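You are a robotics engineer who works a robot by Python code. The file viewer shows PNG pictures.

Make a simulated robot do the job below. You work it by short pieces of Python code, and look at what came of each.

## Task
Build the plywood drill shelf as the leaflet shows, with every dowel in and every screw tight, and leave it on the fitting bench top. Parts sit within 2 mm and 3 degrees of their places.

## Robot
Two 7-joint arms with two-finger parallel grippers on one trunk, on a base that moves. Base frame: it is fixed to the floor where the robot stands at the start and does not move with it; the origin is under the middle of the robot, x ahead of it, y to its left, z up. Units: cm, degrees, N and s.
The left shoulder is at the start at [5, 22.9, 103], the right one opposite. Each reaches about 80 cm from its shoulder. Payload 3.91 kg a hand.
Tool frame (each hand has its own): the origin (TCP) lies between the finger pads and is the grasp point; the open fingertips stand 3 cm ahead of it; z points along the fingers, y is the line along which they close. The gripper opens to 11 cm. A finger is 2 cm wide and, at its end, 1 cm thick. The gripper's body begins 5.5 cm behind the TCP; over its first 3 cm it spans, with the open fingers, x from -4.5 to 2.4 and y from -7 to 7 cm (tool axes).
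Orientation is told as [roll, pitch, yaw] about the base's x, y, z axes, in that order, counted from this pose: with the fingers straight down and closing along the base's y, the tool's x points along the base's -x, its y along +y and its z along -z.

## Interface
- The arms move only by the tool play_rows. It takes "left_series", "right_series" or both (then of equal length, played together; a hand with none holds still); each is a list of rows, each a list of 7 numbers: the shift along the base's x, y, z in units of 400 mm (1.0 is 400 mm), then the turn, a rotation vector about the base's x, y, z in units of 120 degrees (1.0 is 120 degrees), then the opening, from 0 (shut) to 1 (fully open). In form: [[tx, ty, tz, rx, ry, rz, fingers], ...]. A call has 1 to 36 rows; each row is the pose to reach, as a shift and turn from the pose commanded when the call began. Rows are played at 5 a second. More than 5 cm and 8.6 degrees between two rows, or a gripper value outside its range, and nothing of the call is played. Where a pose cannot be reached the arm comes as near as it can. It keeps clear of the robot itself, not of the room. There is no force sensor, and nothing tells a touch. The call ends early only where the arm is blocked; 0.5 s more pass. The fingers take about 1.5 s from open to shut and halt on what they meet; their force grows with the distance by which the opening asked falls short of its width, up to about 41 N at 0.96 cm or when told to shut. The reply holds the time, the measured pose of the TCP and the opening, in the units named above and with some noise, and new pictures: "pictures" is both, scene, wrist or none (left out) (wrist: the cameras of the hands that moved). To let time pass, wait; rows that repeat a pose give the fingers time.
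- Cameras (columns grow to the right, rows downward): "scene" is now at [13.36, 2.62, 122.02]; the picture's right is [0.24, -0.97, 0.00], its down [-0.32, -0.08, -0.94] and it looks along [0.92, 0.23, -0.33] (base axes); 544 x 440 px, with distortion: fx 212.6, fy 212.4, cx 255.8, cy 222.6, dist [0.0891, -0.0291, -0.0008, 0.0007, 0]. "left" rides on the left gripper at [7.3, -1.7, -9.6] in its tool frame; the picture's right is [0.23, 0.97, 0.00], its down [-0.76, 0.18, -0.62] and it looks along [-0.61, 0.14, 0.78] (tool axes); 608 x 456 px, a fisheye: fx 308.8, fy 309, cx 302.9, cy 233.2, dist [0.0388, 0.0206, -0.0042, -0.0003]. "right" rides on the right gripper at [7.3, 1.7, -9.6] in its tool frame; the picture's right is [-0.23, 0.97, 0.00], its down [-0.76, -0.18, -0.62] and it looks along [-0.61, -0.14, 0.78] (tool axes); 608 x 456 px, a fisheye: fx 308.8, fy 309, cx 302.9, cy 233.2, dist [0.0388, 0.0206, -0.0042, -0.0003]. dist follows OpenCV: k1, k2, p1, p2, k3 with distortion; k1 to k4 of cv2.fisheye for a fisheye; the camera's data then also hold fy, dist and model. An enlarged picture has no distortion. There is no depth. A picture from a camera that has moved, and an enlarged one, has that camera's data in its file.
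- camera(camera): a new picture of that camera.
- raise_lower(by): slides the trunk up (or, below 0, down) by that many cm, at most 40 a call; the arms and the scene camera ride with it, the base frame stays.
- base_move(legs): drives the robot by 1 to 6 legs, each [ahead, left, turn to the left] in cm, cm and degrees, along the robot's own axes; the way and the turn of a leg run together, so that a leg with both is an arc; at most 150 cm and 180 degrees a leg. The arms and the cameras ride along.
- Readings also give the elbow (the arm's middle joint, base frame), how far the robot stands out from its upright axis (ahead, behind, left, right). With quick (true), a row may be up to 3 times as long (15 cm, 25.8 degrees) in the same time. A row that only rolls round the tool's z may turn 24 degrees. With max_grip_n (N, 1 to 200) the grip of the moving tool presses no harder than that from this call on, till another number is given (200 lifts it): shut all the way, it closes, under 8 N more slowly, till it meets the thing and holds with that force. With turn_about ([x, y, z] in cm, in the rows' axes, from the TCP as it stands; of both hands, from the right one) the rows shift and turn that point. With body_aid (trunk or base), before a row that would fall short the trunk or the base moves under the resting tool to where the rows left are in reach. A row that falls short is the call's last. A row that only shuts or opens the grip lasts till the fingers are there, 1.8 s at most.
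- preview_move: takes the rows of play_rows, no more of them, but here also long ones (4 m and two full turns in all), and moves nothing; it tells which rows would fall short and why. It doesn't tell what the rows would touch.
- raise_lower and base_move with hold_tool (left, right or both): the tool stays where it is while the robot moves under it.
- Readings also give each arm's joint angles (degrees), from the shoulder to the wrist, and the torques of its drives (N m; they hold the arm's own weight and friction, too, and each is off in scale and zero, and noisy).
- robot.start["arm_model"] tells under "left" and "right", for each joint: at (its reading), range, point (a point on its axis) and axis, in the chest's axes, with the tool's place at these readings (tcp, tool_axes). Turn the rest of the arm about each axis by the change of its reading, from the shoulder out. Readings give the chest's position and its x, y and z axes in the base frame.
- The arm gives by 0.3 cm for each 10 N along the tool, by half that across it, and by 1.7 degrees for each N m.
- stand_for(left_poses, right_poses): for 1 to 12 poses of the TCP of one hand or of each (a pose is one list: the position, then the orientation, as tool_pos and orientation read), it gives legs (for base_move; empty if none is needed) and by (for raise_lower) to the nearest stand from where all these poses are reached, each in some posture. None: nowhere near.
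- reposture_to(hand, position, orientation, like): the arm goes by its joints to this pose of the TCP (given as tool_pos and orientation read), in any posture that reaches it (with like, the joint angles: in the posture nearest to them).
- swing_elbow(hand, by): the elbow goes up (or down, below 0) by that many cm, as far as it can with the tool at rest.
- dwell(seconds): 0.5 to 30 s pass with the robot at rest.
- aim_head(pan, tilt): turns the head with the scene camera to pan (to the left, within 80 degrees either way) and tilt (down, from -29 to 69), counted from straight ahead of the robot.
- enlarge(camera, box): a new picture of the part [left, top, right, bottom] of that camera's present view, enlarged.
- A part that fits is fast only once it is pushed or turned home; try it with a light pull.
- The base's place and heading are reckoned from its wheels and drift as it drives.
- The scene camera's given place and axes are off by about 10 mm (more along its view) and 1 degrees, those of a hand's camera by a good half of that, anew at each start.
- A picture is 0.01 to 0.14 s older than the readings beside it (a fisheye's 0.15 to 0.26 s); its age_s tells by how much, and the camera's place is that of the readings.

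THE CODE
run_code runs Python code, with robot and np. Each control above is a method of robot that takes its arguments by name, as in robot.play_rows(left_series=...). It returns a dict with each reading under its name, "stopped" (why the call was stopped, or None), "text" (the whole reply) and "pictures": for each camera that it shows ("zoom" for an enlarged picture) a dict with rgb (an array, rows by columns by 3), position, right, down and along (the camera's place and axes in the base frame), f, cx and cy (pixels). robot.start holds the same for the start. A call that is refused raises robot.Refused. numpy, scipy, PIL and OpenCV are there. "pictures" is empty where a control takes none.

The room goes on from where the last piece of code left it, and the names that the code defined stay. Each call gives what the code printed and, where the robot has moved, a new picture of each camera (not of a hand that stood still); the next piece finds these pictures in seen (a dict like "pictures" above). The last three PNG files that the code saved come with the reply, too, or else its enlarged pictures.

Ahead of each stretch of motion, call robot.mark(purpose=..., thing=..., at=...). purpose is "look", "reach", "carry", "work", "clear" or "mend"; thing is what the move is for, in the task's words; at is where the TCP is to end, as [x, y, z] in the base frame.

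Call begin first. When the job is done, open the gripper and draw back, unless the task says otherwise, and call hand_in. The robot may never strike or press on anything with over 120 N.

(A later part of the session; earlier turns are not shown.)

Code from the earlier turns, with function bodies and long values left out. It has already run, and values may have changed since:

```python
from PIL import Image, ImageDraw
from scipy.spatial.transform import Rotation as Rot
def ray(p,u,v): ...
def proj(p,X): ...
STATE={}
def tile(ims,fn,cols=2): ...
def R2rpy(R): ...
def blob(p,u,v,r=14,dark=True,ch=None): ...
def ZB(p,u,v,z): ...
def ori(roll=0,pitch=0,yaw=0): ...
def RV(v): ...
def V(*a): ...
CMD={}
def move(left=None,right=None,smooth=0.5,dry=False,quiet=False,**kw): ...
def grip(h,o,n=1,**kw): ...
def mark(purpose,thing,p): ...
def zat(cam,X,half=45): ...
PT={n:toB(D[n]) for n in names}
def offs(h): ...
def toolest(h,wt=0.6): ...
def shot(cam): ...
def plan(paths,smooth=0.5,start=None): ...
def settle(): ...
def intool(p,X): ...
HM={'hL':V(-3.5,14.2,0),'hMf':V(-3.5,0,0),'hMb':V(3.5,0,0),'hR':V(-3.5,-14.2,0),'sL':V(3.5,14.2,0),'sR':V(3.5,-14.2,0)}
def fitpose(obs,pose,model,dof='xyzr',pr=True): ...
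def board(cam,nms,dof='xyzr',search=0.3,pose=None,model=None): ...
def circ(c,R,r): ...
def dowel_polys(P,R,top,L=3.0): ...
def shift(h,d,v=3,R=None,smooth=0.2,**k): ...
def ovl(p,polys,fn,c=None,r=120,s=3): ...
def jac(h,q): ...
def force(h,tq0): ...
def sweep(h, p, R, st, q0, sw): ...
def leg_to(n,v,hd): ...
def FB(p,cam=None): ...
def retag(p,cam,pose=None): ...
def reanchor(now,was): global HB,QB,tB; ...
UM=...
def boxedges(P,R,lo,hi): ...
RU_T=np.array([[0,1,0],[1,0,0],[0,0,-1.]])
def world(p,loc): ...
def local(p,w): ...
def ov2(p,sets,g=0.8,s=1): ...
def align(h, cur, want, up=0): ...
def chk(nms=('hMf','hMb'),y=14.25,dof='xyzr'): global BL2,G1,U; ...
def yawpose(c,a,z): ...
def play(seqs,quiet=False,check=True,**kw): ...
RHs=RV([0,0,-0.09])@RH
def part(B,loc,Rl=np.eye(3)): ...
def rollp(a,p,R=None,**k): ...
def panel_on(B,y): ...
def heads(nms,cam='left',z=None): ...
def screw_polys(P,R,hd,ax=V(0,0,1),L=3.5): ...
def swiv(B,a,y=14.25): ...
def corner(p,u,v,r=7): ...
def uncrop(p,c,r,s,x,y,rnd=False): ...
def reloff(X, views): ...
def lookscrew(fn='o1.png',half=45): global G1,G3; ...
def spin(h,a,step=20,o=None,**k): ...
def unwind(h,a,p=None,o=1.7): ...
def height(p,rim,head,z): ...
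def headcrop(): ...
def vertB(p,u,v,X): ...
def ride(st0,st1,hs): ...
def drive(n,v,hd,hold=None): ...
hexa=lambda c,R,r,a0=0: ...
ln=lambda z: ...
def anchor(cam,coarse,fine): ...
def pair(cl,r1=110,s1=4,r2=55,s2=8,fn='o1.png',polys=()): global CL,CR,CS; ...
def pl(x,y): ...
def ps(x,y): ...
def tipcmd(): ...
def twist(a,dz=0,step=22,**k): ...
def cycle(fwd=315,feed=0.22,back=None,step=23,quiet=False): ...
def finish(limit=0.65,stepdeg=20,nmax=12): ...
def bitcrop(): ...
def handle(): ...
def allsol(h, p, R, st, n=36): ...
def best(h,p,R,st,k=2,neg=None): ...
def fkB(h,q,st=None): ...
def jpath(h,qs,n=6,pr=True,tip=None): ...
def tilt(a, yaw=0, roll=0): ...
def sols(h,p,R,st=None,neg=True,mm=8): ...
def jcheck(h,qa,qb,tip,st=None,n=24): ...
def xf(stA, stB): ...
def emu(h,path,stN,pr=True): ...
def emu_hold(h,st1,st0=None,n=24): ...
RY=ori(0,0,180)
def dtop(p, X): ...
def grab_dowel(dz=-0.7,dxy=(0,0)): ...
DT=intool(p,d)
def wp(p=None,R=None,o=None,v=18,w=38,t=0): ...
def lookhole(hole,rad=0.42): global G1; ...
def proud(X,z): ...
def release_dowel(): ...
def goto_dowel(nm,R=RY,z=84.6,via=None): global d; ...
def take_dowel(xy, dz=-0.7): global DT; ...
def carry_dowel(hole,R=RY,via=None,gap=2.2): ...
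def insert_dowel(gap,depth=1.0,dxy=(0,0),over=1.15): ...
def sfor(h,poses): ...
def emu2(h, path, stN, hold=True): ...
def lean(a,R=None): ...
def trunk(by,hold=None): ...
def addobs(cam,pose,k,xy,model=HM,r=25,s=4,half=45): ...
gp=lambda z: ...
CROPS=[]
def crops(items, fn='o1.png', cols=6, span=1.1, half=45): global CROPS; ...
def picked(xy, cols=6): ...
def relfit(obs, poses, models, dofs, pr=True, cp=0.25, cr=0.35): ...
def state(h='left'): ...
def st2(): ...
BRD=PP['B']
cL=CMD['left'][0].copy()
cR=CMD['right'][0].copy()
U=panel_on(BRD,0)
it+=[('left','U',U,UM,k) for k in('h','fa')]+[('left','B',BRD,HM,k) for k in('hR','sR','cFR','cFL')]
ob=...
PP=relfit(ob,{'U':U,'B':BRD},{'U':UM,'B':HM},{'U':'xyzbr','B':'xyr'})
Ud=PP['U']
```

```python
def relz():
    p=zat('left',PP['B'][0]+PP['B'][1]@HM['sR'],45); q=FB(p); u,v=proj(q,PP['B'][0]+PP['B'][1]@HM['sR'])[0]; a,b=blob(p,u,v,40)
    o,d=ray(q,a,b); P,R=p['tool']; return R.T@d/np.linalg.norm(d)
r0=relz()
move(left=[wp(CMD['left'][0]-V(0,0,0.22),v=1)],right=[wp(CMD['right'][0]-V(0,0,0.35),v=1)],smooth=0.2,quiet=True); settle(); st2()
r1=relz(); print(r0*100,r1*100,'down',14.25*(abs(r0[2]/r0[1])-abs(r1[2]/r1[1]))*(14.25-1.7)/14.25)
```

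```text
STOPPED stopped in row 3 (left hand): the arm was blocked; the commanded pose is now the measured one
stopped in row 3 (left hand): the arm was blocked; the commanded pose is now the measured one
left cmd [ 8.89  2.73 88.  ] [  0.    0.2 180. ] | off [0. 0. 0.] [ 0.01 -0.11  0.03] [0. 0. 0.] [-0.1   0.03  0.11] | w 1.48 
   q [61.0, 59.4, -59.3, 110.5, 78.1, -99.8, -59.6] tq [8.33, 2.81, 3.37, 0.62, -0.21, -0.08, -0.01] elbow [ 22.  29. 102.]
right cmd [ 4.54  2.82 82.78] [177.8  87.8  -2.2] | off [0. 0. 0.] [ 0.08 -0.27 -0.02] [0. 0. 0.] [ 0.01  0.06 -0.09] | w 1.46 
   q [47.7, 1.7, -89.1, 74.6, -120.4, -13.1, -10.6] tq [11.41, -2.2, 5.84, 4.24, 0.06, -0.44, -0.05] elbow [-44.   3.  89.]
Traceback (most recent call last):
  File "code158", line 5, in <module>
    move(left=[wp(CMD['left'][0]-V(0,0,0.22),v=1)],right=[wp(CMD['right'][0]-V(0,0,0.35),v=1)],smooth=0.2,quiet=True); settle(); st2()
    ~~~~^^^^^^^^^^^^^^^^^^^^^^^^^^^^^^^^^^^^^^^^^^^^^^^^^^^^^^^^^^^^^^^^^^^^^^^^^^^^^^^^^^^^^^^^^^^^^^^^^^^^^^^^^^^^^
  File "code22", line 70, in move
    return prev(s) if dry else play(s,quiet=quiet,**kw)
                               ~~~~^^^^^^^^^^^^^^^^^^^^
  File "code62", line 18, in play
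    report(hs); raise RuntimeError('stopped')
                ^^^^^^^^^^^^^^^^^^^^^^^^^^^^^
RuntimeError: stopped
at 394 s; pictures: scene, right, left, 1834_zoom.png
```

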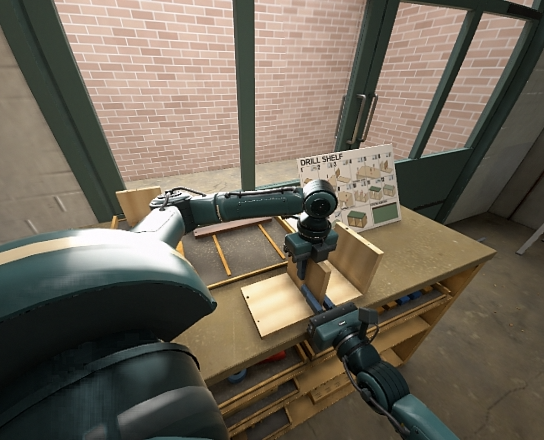

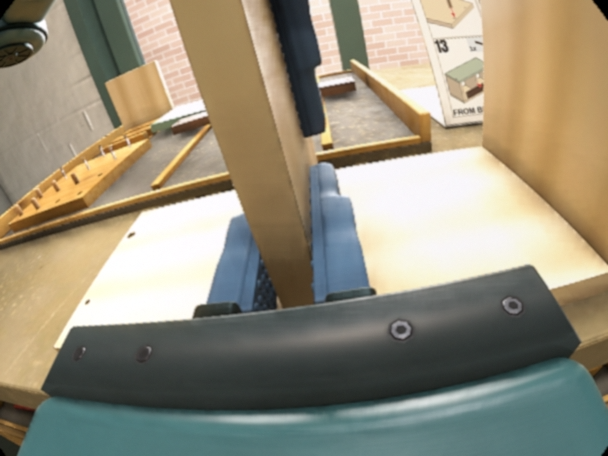

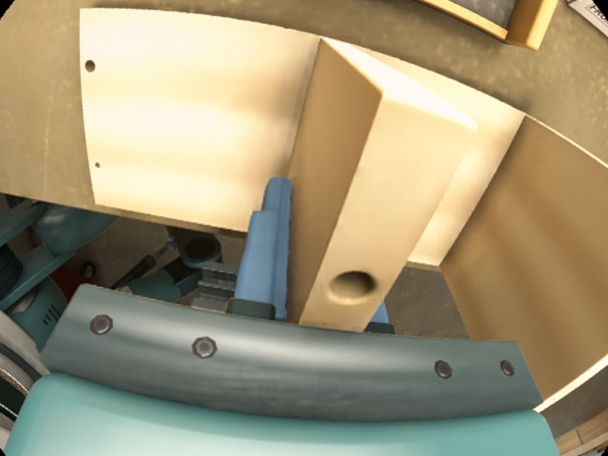

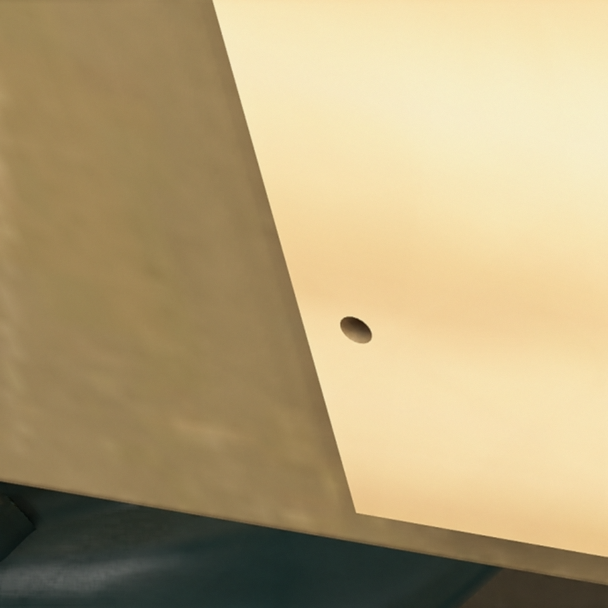

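```python
r1=relz(); print(r0*100,r1*100,'down',12.55*(abs(r0[2]/r0[1])-abs(r1[2]/r1[1])))
mark('clear','divider',V(-4,2.9,84.5))
cL=CMD['left']; cR=CMD['right']
play({'left':[[cL[0],cL[1],2.2],[cL[0]+V(0,0,0.2),cL[1],3.4]],'right':[[cR[0],cR[1],2.6],[cR[0],cR[1],4.5]]},quiet=True,check=False)
move(left=[wp(cL[0]+V(0,0,4.5),v=16),wp(cL[0]+V(0,0,9.6),v=16)],right=[wp(V(0,2.85,83.4),RHs,v=12),wp(V(-4.5,2.85,84.5),v=12)],quiet=True)
d=PT['d5']+V(0.4,-0.3,0); mark('reach','dowel',V(d[0],d[1],83.9))
move(left=[wp(V(14,14,98),v=24),wp(V(d[0]-0.5,d[1]-1.5,89.5),RY,o=2.4,v=24),wp(V(d[0],d[1],86.2),v=8)]); settle()
G2=zat('right',V(2,2.9,79.6),45); G1=shot('left')
tile([G2,ov2(G1,[([circ(PT[k],np.eye(3),0.4) for k in('s0','s1','s2','s3','s4','d2','d3','d5','d6','d7')],'red')])],'o1.png')
```

```text
[-45.25 -51.    73.15] [-45.14 -50.85  73.33] down -0.0951702763958148
left cmd [29.64 36.47 86.2 ] [  0.   0. 180.] | off [ 0.16 -0.18 -0.36] [ 0.22 -0.19 -0.45] [0.18 0.03 0.08] [0.2  0.   0.08] | w 2.38 
   q [71.0, 126.4, -92.4, 113.1, 93.6, -69.5, -120.0] tq [-3.07, 3.22, 4.53, 0.14, -0.02, 0.01, 0.04] elbow [ 14.  60. 115.]
at 402 s; pictures: scene, right, left, o1.png
```

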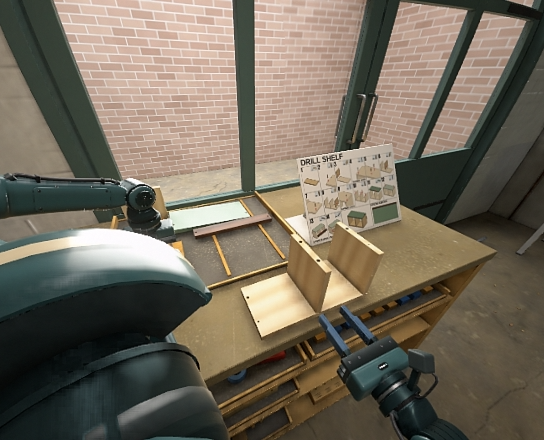

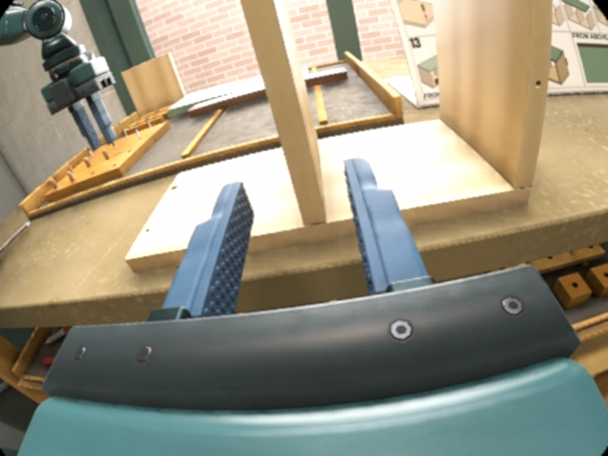

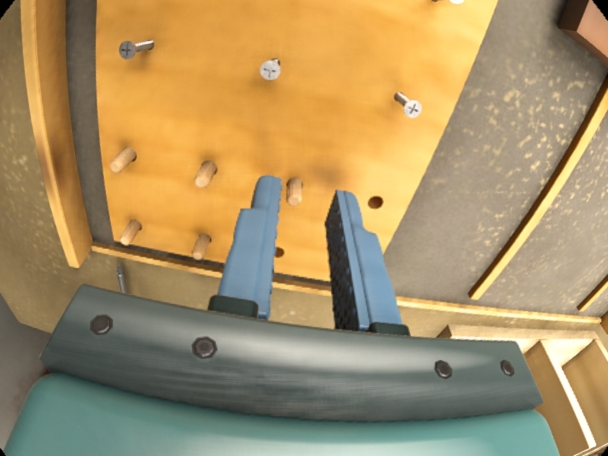

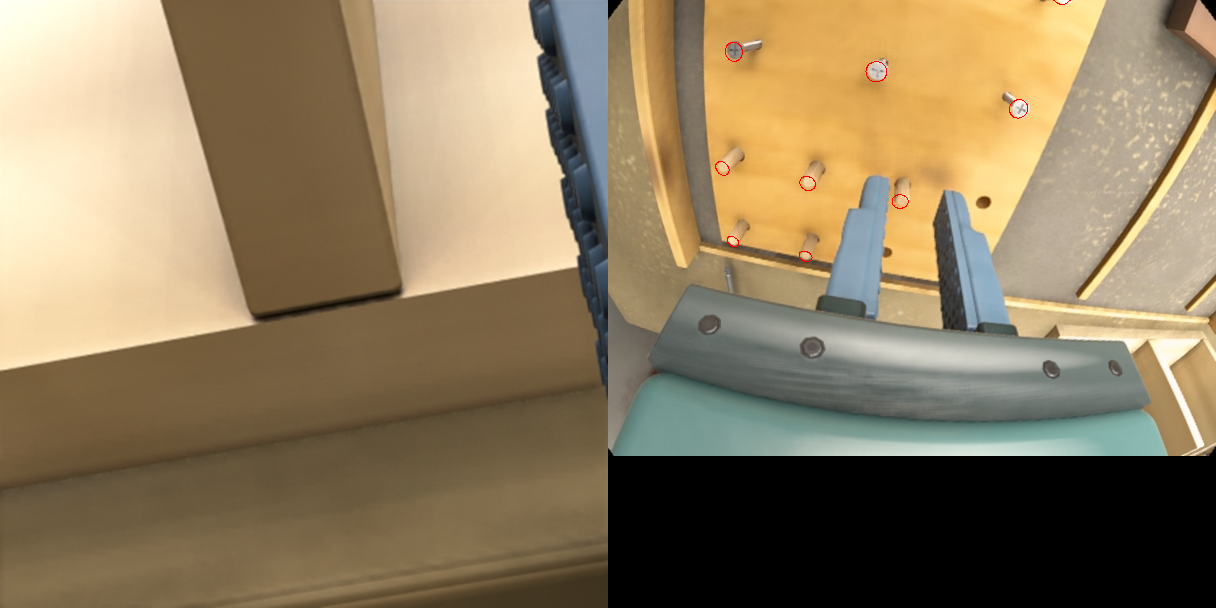

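```python
f,obs,ims=board('scene',['hR','sR'],dof='xy',search=0.5); BRD=f
Ga=zat('right',BRD[0]+BRD[1]@V(7,0,0),18); Gb=zat('right',BRD[0]+BRD[1]@V(7,14.25,0),18); tile([Ga,Gb],'o2.png')
d=PT['d5']; a,b,a2,b2=offs('left')
move(left=[wp(V(d[0],d[1],85.6)-(a+a2)/4,v=5),wp(V(d[0],d[1],84.6)-(a+a2)/4,v=5)],smooth=0.2); settle()
p=zat('left',d,45); ovl(p,[circ(d,np.eye(3),0.27),circ(d-V(0,0,0.2),np.eye(3),0.4),circ(d-V(0,0,2),np.eye(3),0.4)],'o1.png',d,150,2); print(intool(p,d))
```

```text
fit [ 9.03  2.71 79.41] [  0.     0.   179.95] res mm [ 0.07  0.09 -0.07 -0.08]
left cmd [29.15 36.87 84.79] [  0.   0. 180.] | off [-0.06 -0.18 -0.25] [-0.03 -0.1  -0.31] [0.19 0.04 0.04] [0.3  0.   0.08] | w 2.38 
   q [70.7, 126.7, -95.0, 114.1, 92.3, -66.8, -119.4] tq [-3.31, 3.13, 4.49, -0.39, -0.02, 0.03, 0.04] elbow [ 14.  60. 116.]
[ 0.13 -0.04  2.38]
at 403 s; pictures: scene, left, o2.png, o1.png
```

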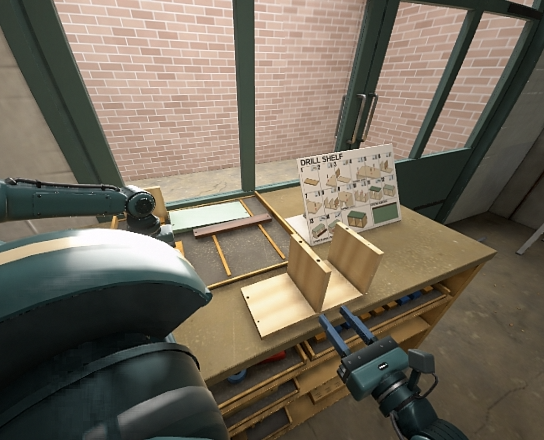

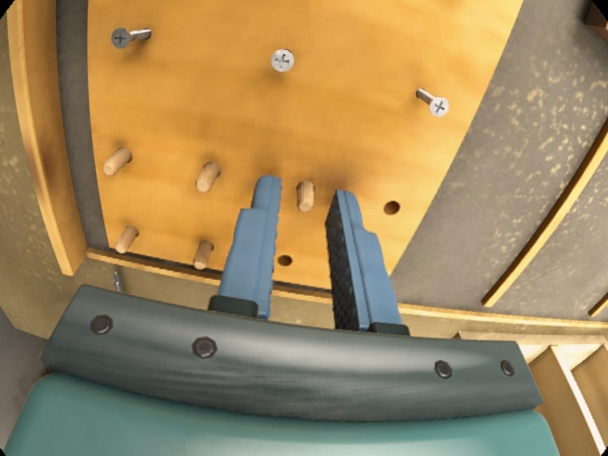

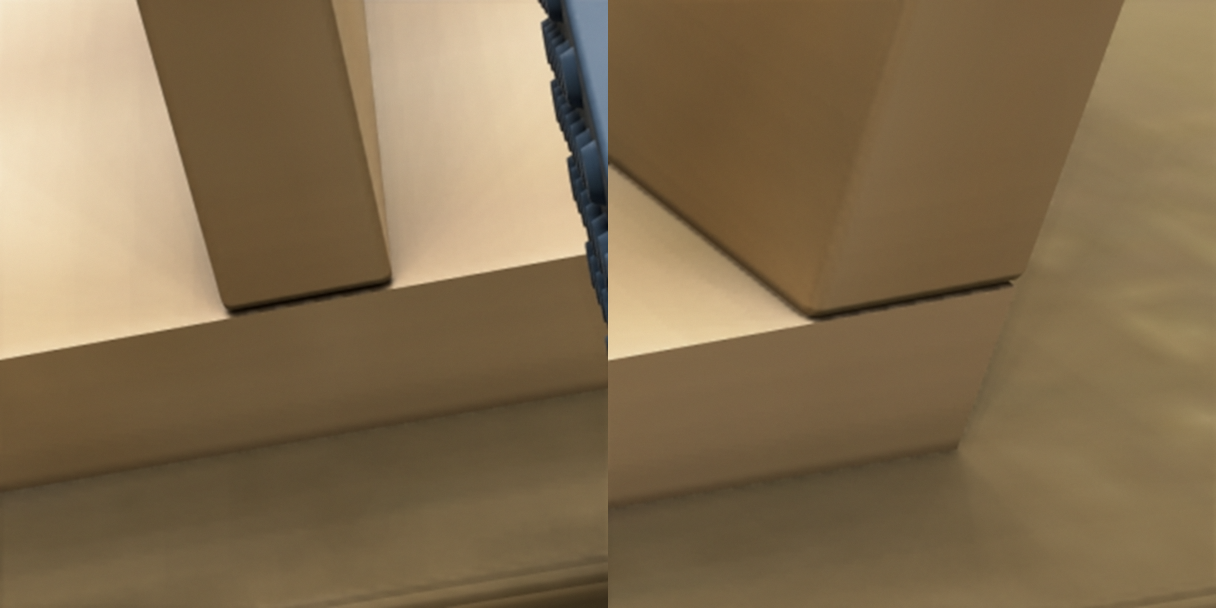

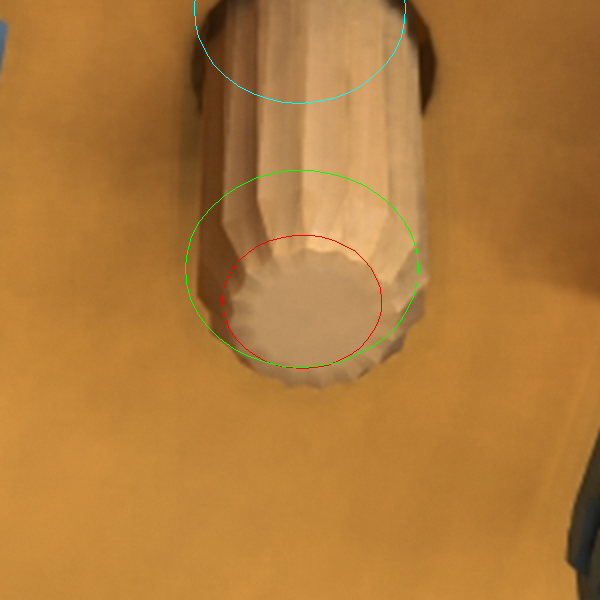

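```python
im1=take_dowel((312,318),dz=-0.55)
X,bot,im2=carry_dowel(BRD[0]+BRD[1]@HM['hR']); tile([im1,im2],'o1.png')
```

```text
in tool [0.07 0.02 2.38]
w 0.61
DT [-0.16  0.03  1.67]
left cmd [12.7  16.95 86.28] [  0.   0. 180.] | off [ 0.1  -0.1  -0.38] [-0.01 -0.18 -0.37] [-0.08  0.09  0.11] [-0.1   0.2   0.08] | w 0.61 
   q [64.8, 91.9, -76.2, 131.6, 83.0, -80.8, -65.3] tq [4.96, 3.94, 3.99, 0.92, -0.09, 0.1, 0.03] elbow [ 23.  45. 110.]
hole [12.52 16.87 79.41] dowel end [12.57 16.8  81.22] d [-0.04  0.07 -1.81]
at 408 s; pictures: scene, left, o1.png
```

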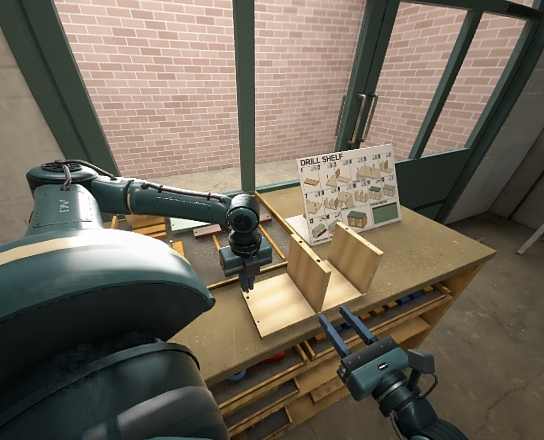

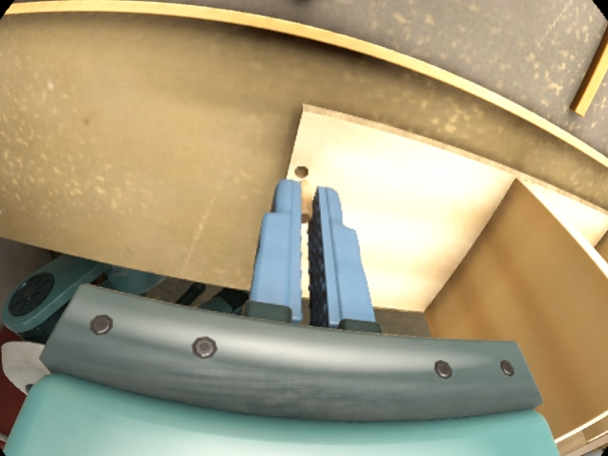

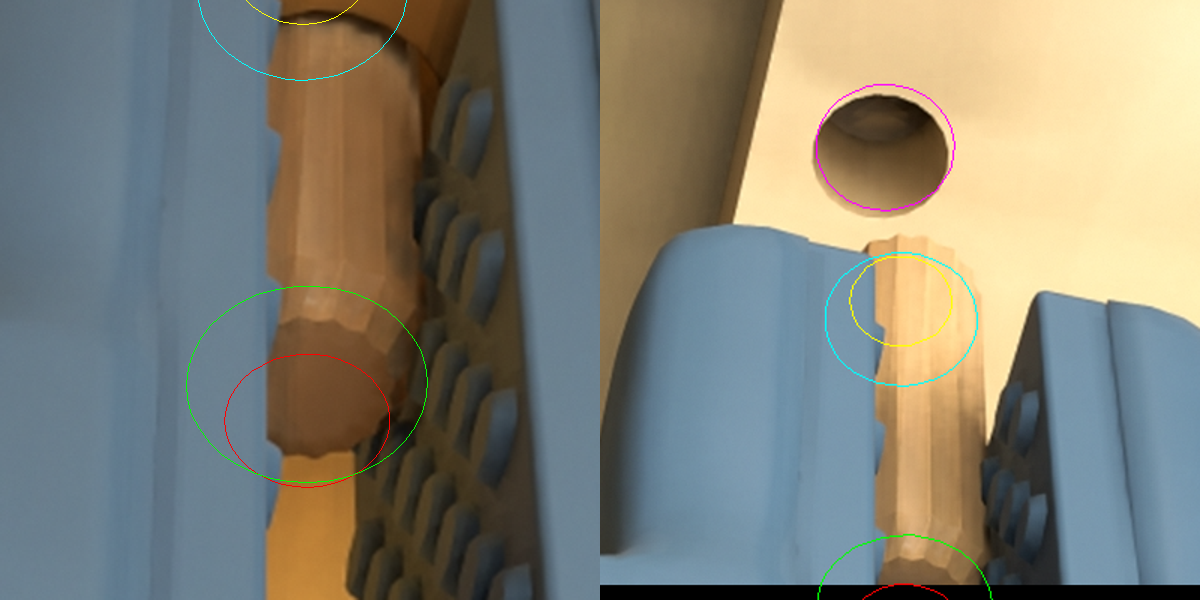

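```python
DT=DT+V(0.1,0.03,0.03)
ok=insert_dowel(1.78,dxy=(-0.17,0.1))
p=zat('left',X+V(0,0,1),45); tile([ovl(p,dowel_polys(*p['tool'],DT)+[circ(X,np.eye(3),0.4)],None,X+V(0,0,1),150,2),proud(X,79.41)],'o1.png')
```

```text
F [-0.28 -0.4  -2.09] sunk 0.3722895335828025
F [ -0.86  -1.31 -17.17] sunk 1.2905455574750146 w 0.61 off [ 0.03 -0.24  0.46] [ 0.11 -0.23  0.48]
at 411 s; pictures: scene, right, left, o1.png
```

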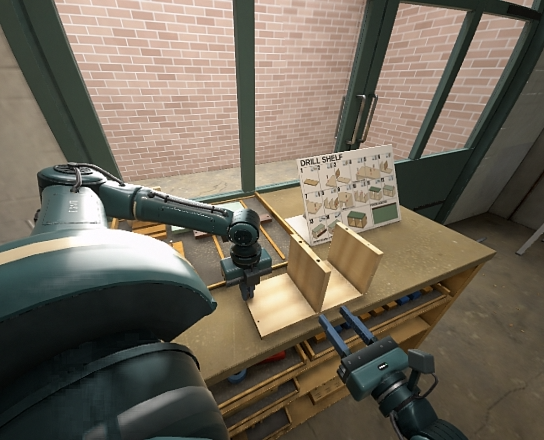

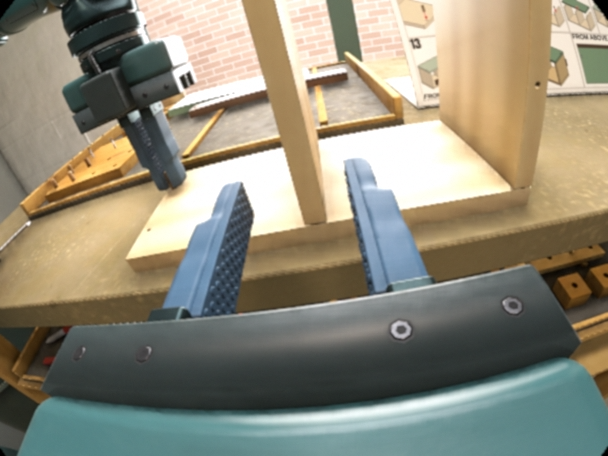

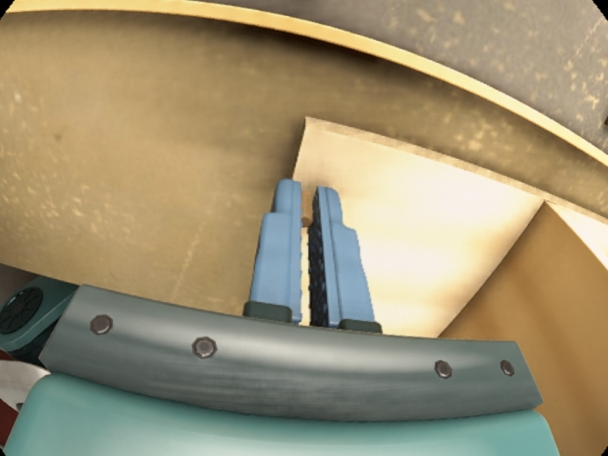

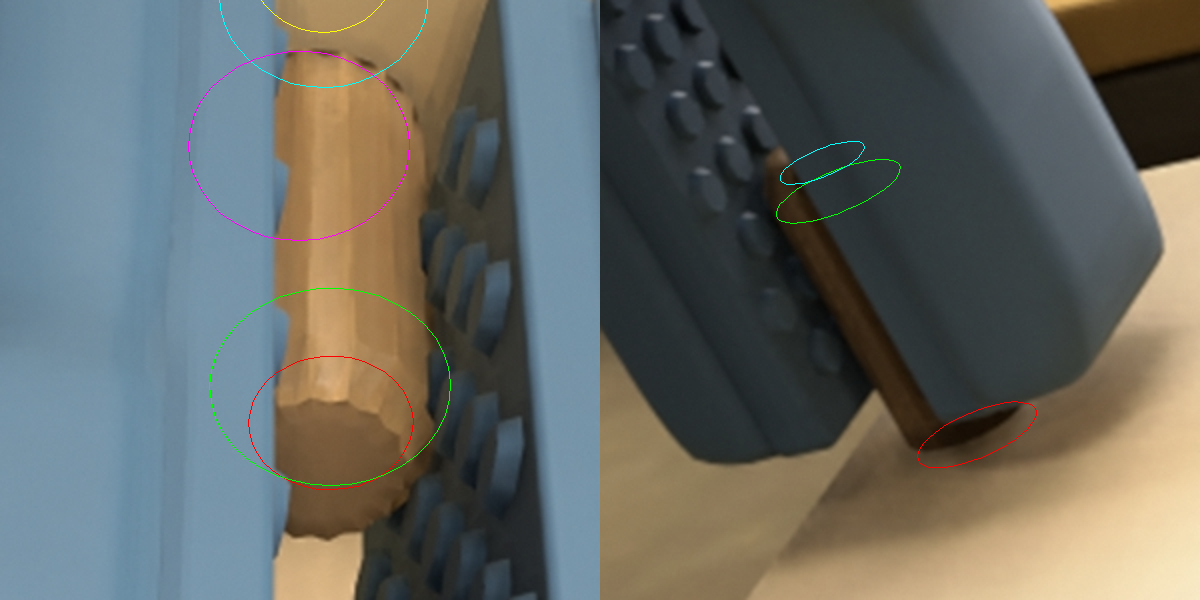

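```python
a,b,a2,b2=offs('left')
mark('clear','dowel',CMD['left'][0]+V(0,0,5)); c=CMD['left']
play({'left':[[c[0]+V(0,0,0.4),c[1],0],[c[0]+V(0,0,0.75),c[1],0],[c[0]+V(0,0,0.75),c[1],1.3],[c[0]+V(0,0,0.75),c[1],2.4]]},quiet=True,check=False)
def pinch(s,lam,th,d=1.5,nfar=62.08,v=39.73):
    l,t=np.radians(lam),np.radians(th); m=t-l
    A=V(nfar-1.5*np.cos(l),v,78.85+s)+(14-d)*V(-np.sin(l),0,np.cos(l)); w=1.5*np.cos(m)+d*np.sin(m)
    C=A+w/2*V(np.cos(t),0,np.sin(t)); f=V(np.sin(t),0,-np.cos(t))
    return C-3*f,lean(th),w,C-22*f
for a_ in((0,2,19),(0.6,4,17.5),(0.85,7,15.5),(1.0,11,13.3),(1.1,12.7,12.7)): print(a_,[np.round(x,2) for x in np.array(pinch(*a_),dtype=object)[[0,2,3]]])
hovS=V(61.0,39.73,94.5)-3*V(np.sin(np.radians(20.5)),0,-np.cos(np.radians(20.5)))
mark('reach','side panel 2',pinch(0,2,19)[0])
move(left=[wp(CMD['left'][0]+V(0,0,2.8),v=12),wp(V(16,20,90),v=20),wp(V(50,37,99.5),lean(14),o=3.8,v=24),wp(hovS,lean(20.5),v=12)]); settle()
U3=[V(61.3,39.73,92.85),np.eye(3)]
UM.update({'rib':V(51.05-61.3,45.2-39.73,80.35-92.85),'rib2':V(60.47-61.3,45.2-39.73,80.35-92.85),'rib1':V(56.55-61.3,45.2-39.73,80.35-92.85),'rib0':V(47.72-61.3,45.2-39.73,80.35-92.85)})
crops([('left','U',U3,UM,k) for k in('h','Fa','Fb','fa','rib','rib2','rib1','rib0')]+[('right','U',U3,UM,k) for k in('Fa','Ba','Bb','rib0')],'o1.png')
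Image.fromarray(zat('left',V(58,45,81),80)['rgb']).save('o2.png'); proud(X,79.41).save('o3.png')
```

```text
(0, 2, 19) [array([60.05, 39.73, 94.48]), np.float64(1.87), array([ 53.87,  39.73, 112.45])]
(0.6, 4, 17.5) [array([59.67, 39.73, 95.05]), np.float64(1.81), array([ 53.96,  39.73, 113.17])]
(0.85, 7, 15.5) [array([59.09, 39.73, 95.23]), np.float64(1.71), array([ 54.01,  39.73, 113.53])]
(1.0, 11, 13.3) [array([58.29, 39.73, 95.22]), np.float64(1.56), array([ 53.92,  39.73, 113.71])]
(1.1, 12.7, 12.7) [array([57.94, 39.73, 95.24]), np.float64(1.5), array([ 53.76,  39.73, 113.77])]
left cmd [59.95 39.73 97.31] [ 20.5   0.  -90. ] | off [ 0.11 -0.22 -0.41] [ 0.09 -0.08 -0.4 ] [-0.2   0.2   0.15] [-0.1   0.2   0.18] | w 3.83 
   q [77.3, 86.9, -51.2, 23.8, 62.6, -79.5, -81.1] tq [3.41, 3.13, 2.67, 2.08, -0.1, 0.37, 0.08] elbow [ 24.  42. 111.]
at 418 s; pictures: scene, right, left, o1.png, o2.png, o3.png
```

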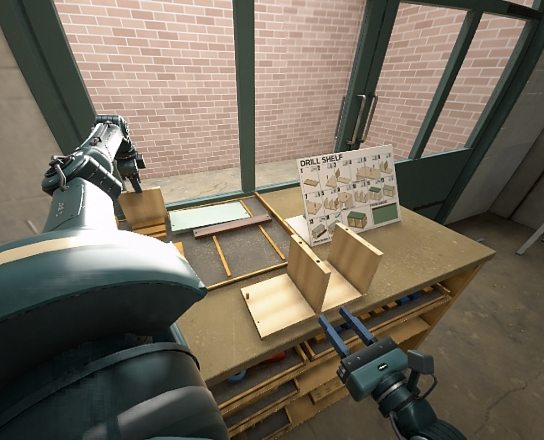

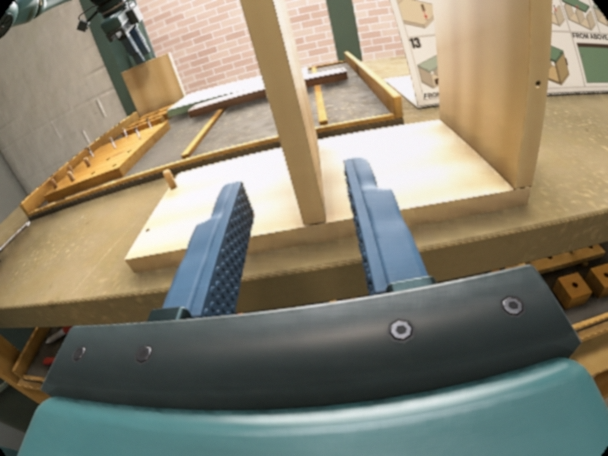

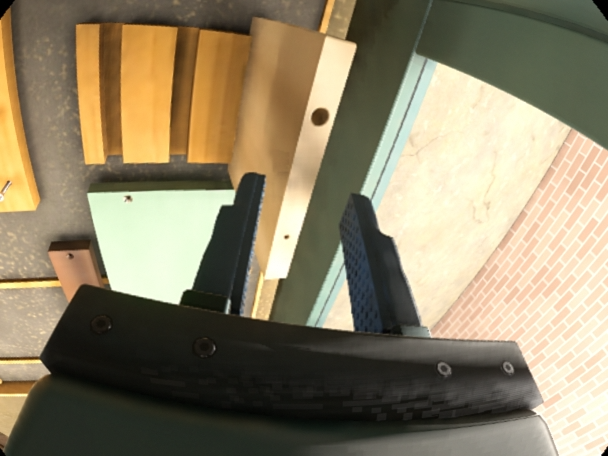

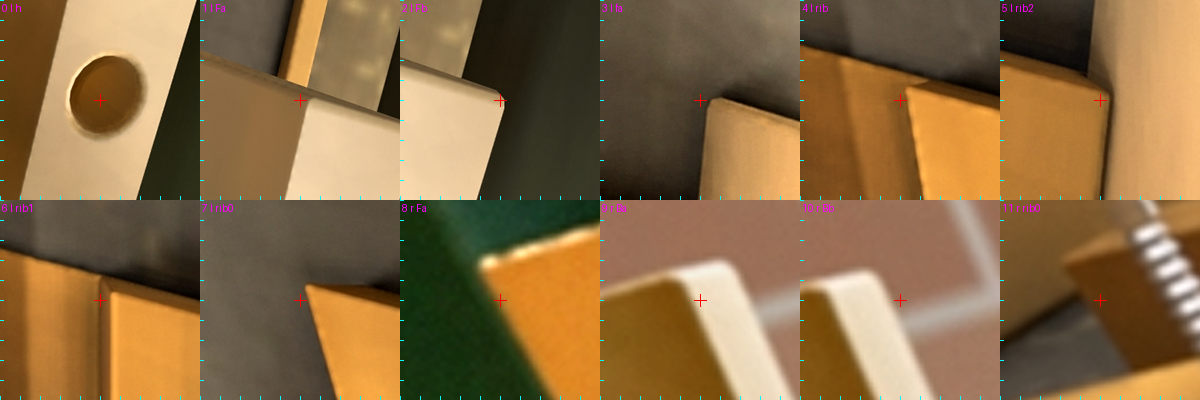

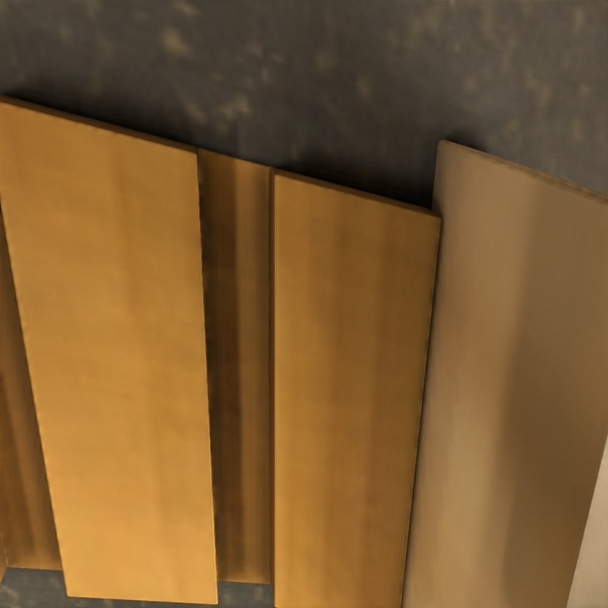

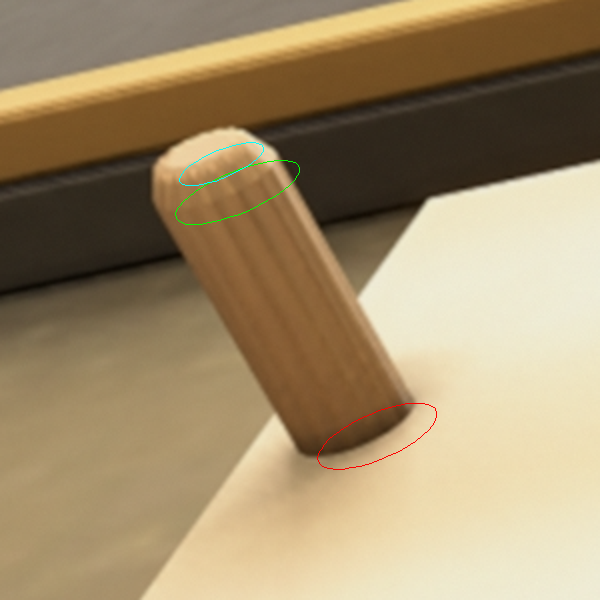

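```python
pz=zat('left',V(58,45,81),80)
a=ZB(pz,218,580,78.85); b=ZB(pz,270,167,78.85); print(a,b)
for zz in(79.85,80.05,80.35,80.85): print(zz,ZB(pz,217.5,603,zz),ZB(pz,275,175,zz),ZB(pz,197,153,zz),ZB(pz,440,217,zz))
ob=picked({0:(107,95),1:(309,99),2:(504,96),3:(710,99)})
PP=relfit(ob,{'U':U3},{'U':UM},{'U':'xyz'},cp=0.01,cr=0.01)
print(intool(pz,PP['U'][0]),offs('left'))
```

```text
[55.02 34.32 78.85] [56.65 45.31 78.85]
79.85 [54.97 34.03 79.85] [56.7  45.25 79.85] [55.04 45.29 79.85] [60.66 45.26 79.85]
80.05 [54.97 34.14 80.05] [56.69 45.27 80.05] [55.04 45.3  80.05] [60.61 45.27 80.05]
80.35 [54.97 34.29 80.35] [56.67 45.29 80.35] [55.04 45.32 80.35] [60.55 45.29 80.35]
80.85 [54.97 34.55 80.85] [56.64 45.32 80.85] [55.04 45.36 80.85] [60.43 45.33 80.85]
U [61.43 39.76 92.73] [0. 0. 0.]
{'left': array([-0., -0., -0.,  0.,  0.,  0.])}
[('lh', (0.0, -0.1)), ('lFa', (-0.2, -0.1)), ('lFb', (0.2, 0.2)), ('lfa', (0.0, 0.0))]
[ 0.22 -0.17  4.4 ] (array([ 0.12, -0.26, -0.4 ]), array([-0.15,  0.14,  0.17]), array([ 0.11, -0.12, -0.39]), array([-0.  ,  0.1 ,  0.18]))
at 418 s; pictures: 1985_zoom.png
```

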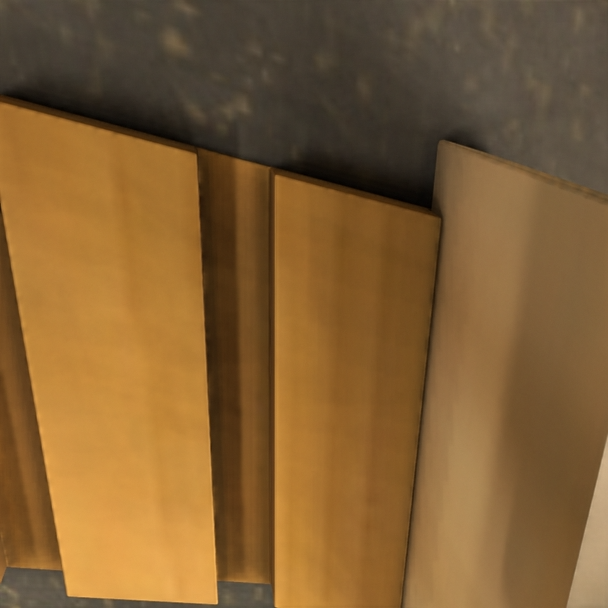

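```python
OFF=V(0.1,-0.2,-0.4)
def pw(s,lam,th,d=1.6,**k):
    P,R,w,W_=pinch(s-0.08,lam,th,d,62.2,39.76); return wp(P-OFF,R,**k)
move(left=[pw(0,0.8,18.7,v=3)],smooth=0.3); settle(); tq0=np.array(STATE['left_joint torques']); z0=toolest('left')[0][2]
grip('left',0,max_grip_n=200,quiet=True); settle(); state()
G1=shot('left'); G2=zat('left',V(61,41,92.5),70); tile([G1,G2],'o1.png')
```

```text
left cmd [60.37 39.96 94.72] [ 18.7   0.  -90. ] | off [-0.14 -0.24 -0.37] [-0.05 -0.13 -0.33] [-0.08 -0.2  -0.11] [-0.2  -0.2  -0.02] | w 3.83 
   q [96.5, 81.7, -80.9, 10.7, 74.2, -74.9, -87.2] tq [3.08, -2.33, 1.65, 1.51, 0.0, 0.33, 0.08] elbow [ 24.  39. 111.]
F [ 6.9  0.2 -0.5] M [-0.1   0.06  0.06] hand down -0.10 off [-0.54 -0.13 -0.25] [ 0.   0.8 -0.1] w 1.81
at 423 s; pictures: scene, right, left, o1.png
```

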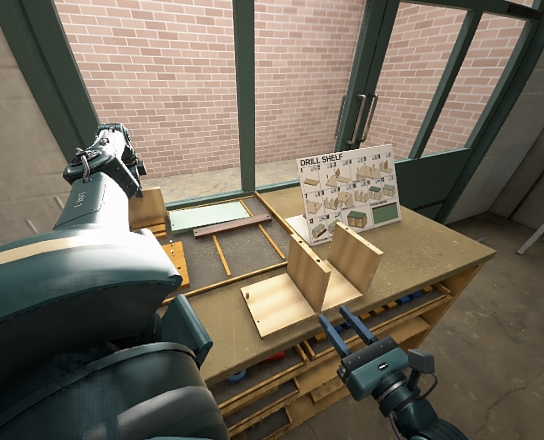

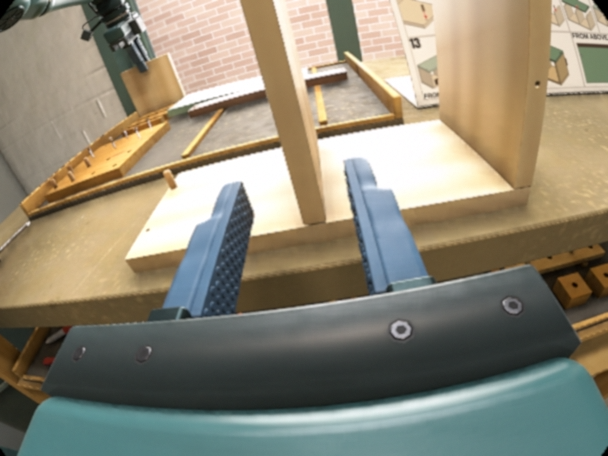

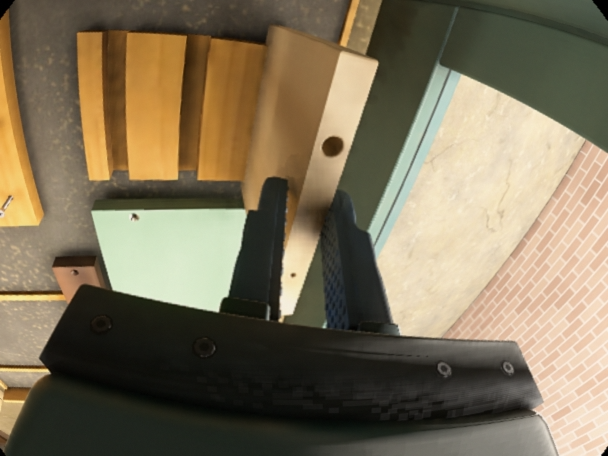

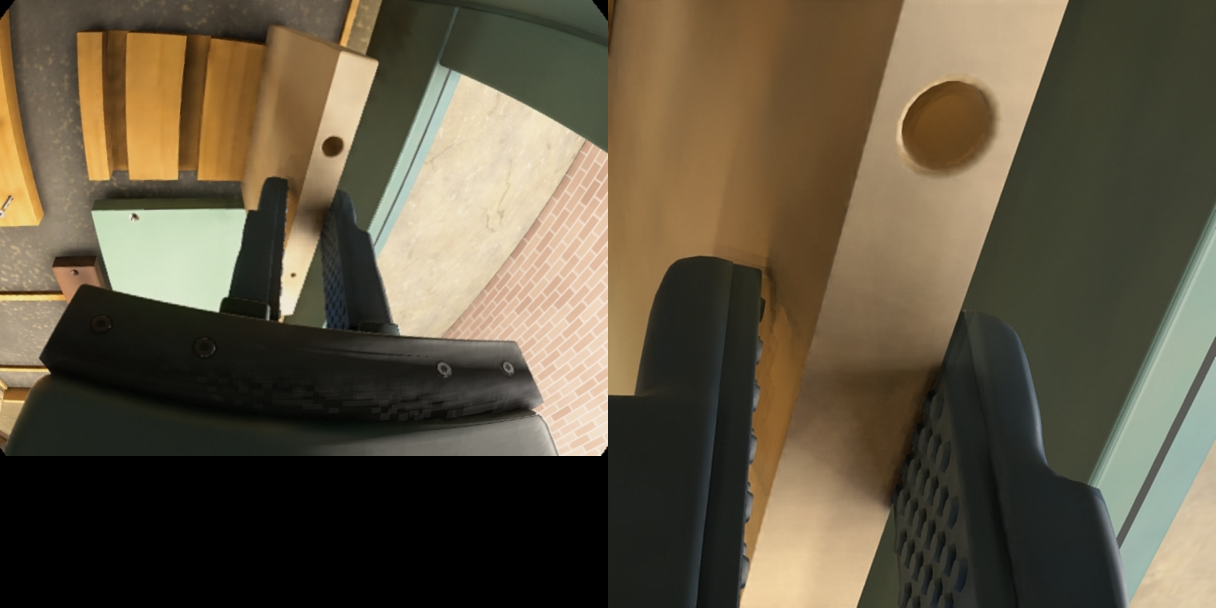

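```python
def upose(s,lam,nfar=62.2,v=39.76):
    l=np.radians(lam); R=RV([0,-lam,0]); return [V(nfar-1.5*np.cos(l),v,78.77+s)+R@V(0.75,0,14),R]
def seeU(U,fn='o1.png'): crops([('left','U',U,UM,k) for k in('h','Fa','Fb','fa','p')],fn)
seeU(upose(0,3.5),'o2.png'); CR0=CROPS
mark('carry','side panel 2',V(9,17,95))
move(left=[pw(0.8,1.0,19.0,v=1.2)],smooth=0.3,quiet=True); settle(); state()
seeU(upose(0.8,3.5))
```

```text
F [11.5 -1.3  2. ] M [0.03 0.04 0.2 ] hand down -0.62 off [-0.46 -0.11 -0.53] [ 0.1  1.7 -0.2] w 1.73
at 424 s; pictures: scene, right, left, o2.png, o1.png
```

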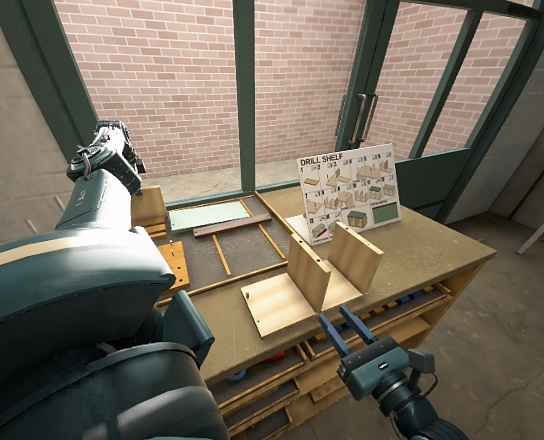

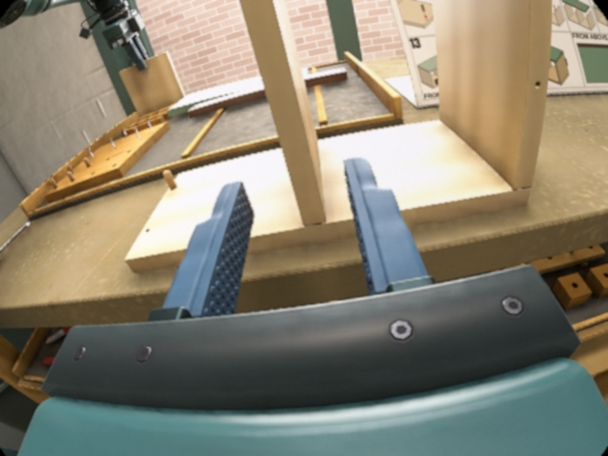

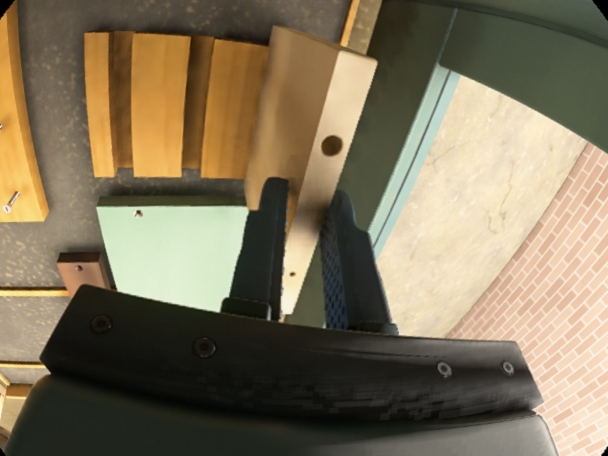

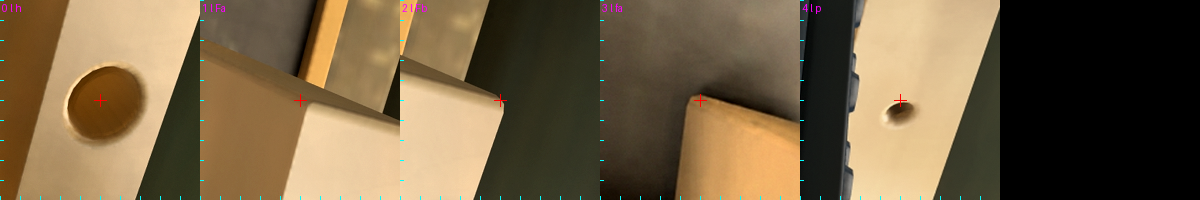

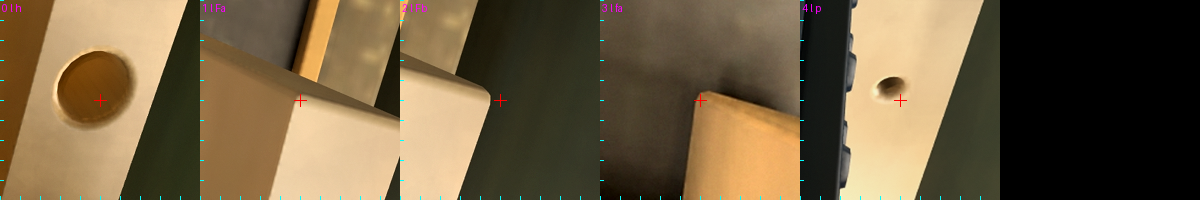

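```python
def fitU(U,xy,crs=None):
    global CROPS
    if crs is not None: keep=CROPS; CROPS=crs
    ob=picked(xy)
    if crs is not None: CROPS=keep
    P=relfit(ob,{'U':U},{'U':UM},{'U':'xyzabr'},cp=0.01,cr=0.01)['U']; L=local(ob[0][0],P)
    print('near bottom corners',P[0]+P[1]@UM['fa'],P[0]+P[1]@UM['ba'],'in hand',L[0],Rot.from_matrix(L[1]@RU_T.T).as_rotvec(degrees=True)); return P,L
fitU(upose(0,3.5),{0:(106,102),1:(307,102),2:(505,101),3:(690,94),4:(898,113)},CR0)
Uc,Lc=fitU(upose(0.8,3.5),{0:(94,88),1:(297,93),2:(492,92),3:(702,89),4:(890,88)}); print(STATE['left_joint angles'],toolest('left')[0])
```

```text
U [60.54 39.78 92.97] [ 0.02 -2.9  -0.33]
{'left': array([ 0., -0., -0., -0.,  0.,  0.])}
[('lh', (-0.2, 0.3)), ('lFa', (-0.1, -0.2)), ('lFb', (0.3, 0.0)), ('lfa', (-0.0, 0.1)), ('lp', (0.1, -0.2))]
near bottom corners [60.54 46.79 78.95] [60.46 32.79 78.95] in hand [-0.05  0.22  1.64] [15.02 -0.07  0.23]
U [60.53 39.81 93.44] [ 0.17 -3.72 -0.34]
{'left': array([ 0., -0.,  0.,  0.,  0.,  0.])}
[('lh', (-0.1, 0.2)), ('lFa', (-0.2, -0.2)), ('lFb', (0.3, 0.1)), ('lfa', (-0.0, 0.0)), ('lp', (0.0, -0.1))]
near bottom corners [60.74 46.85 79.44] [60.66 32.85 79.4 ] in hand [-0.04  0.19  1.68] [13.64 -0.01  0.15]
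[100.6, 80.4, -80.8, 8.4, 70.2, -77.2, -88.7] [59.85 39.85 94.98]
at 424 s; pictures: none, as the robot has not moved
```

```python
move(left=[pw(1.25,2.3,18.3,d=1.5,v=1.2),pw(1.3,8.5,15,d=1.5,v=2.5),pw(1.25,12.0,12.6,d=1.5,v=2.5)],smooth=0.3,quiet=True); settle(); state()
G1=shot('left'); Uc=world(G1,[V(-0.04,0,1.68),RU_T]); seeU(Uc); print(Uc[0]+Uc[1]@UM['fa'])
```

```text
F [ 1.6 -4.4 -2.4] M [0.57 0.02 0.47] hand down -0.94 off [ 0.07 -0.12 -0.43] [0.1 0.2 0.2] w 1.44
[60.79 46.83 79.84]
at 427 s; pictures: scene, right, left, o1.png
```

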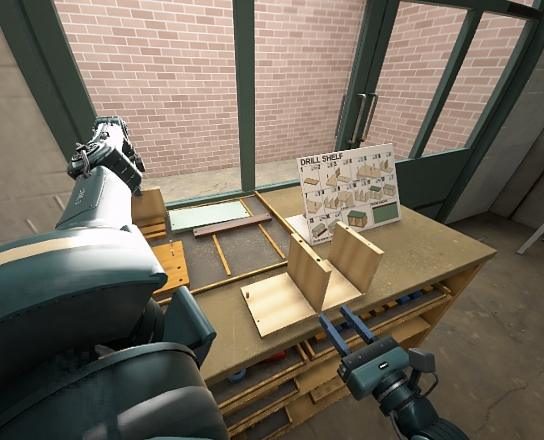

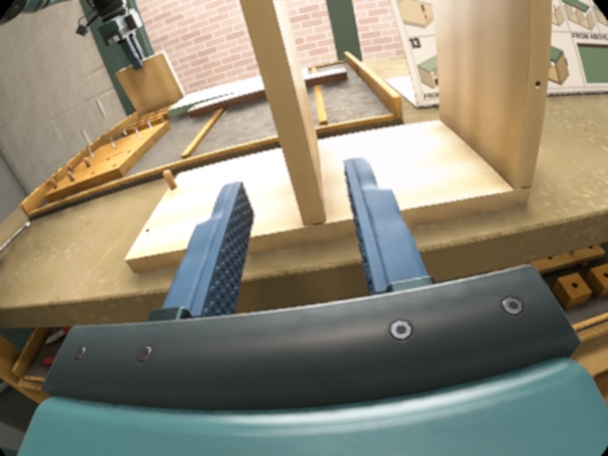

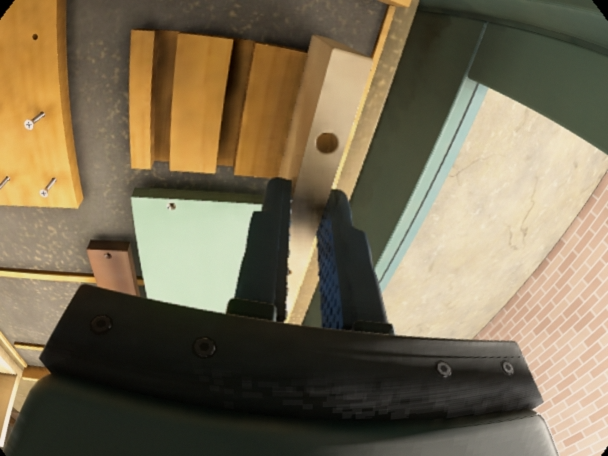

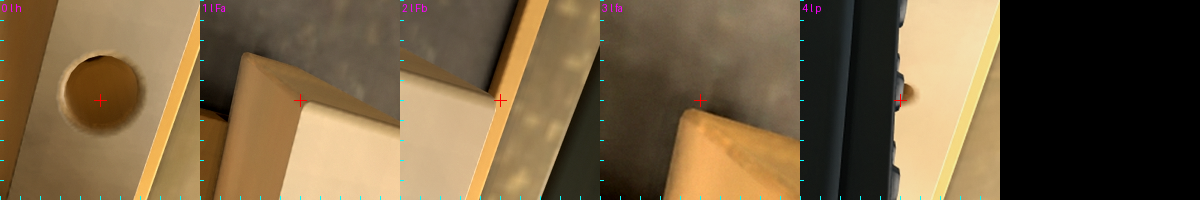

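```python
inh=[V(-0.02,-0.02,1.72),RU_T]
Wn=panel_on(BRD,-14.25); RP=Wn[1]@RU_T.T
hovD=Wn[0]+V(0,0,3.1)-RP@inh[0]-OFF; c=CMD['left'][0]; print(hovD,R2rpy(RP))
mark('carry','side panel 2',hovD-V(0,0,1.8))
path=[wp(c+V(-0.55,0,2.2),lean(12.8),v=3),wp(V(52,39,101.3),lean(6),v=10),wp(V(13,21,101.3),ori(0,0,-172),v=20,w=35),wp(hovD,RP,v=8)]
move(left=path,smooth=0.6); settle()
G1=shot('left'); U=world(G1,inh)
it=[('right','U',U,UM,k) for k in('ba','bb','fb')]+[('right','B',BRD,HM,k) for k in('tR','sR','cBR')]
it+=[('scene','U',U,UM,k) for k in('ba','bb','fa','p')]+[('scene','B',BRD,HM,k) for k in('cBL','cFL','s1h','s1p')]
it+=[('left','U',U,UM,k) for k in('h','fa','Fb','p')]+[('left','B',BRD,HM,k) for k in('cFL','s1h','dh','dp','s1p') if k in HM or not HM.update({'dh':V(-3.5,0,14),'dp':V(3.5,0,14)})]
crops(it)
```

```text
[ 8.96 17.14 98.63] [  0.     0.   179.95]
left cmd [ 8.96 17.14 98.63] [  0.   0. 180.] | off [ 0.14 -0.07 -0.49] [ 0.07 -0.07 -0.38] [ 0.11 -0.07  0.39] [ 0.   -0.1   0.43] | w 0.0 
   q [79.3, 87.1, -61.8, 136.0, 102.3, -102.5, -55.4] tq [4.92, 1.46, 3.66, -0.15, -0.08, 0.16, 0.04] elbow [ 24.  42. 110.]
at 433 s; pictures: scene, right, left, o1.png
```

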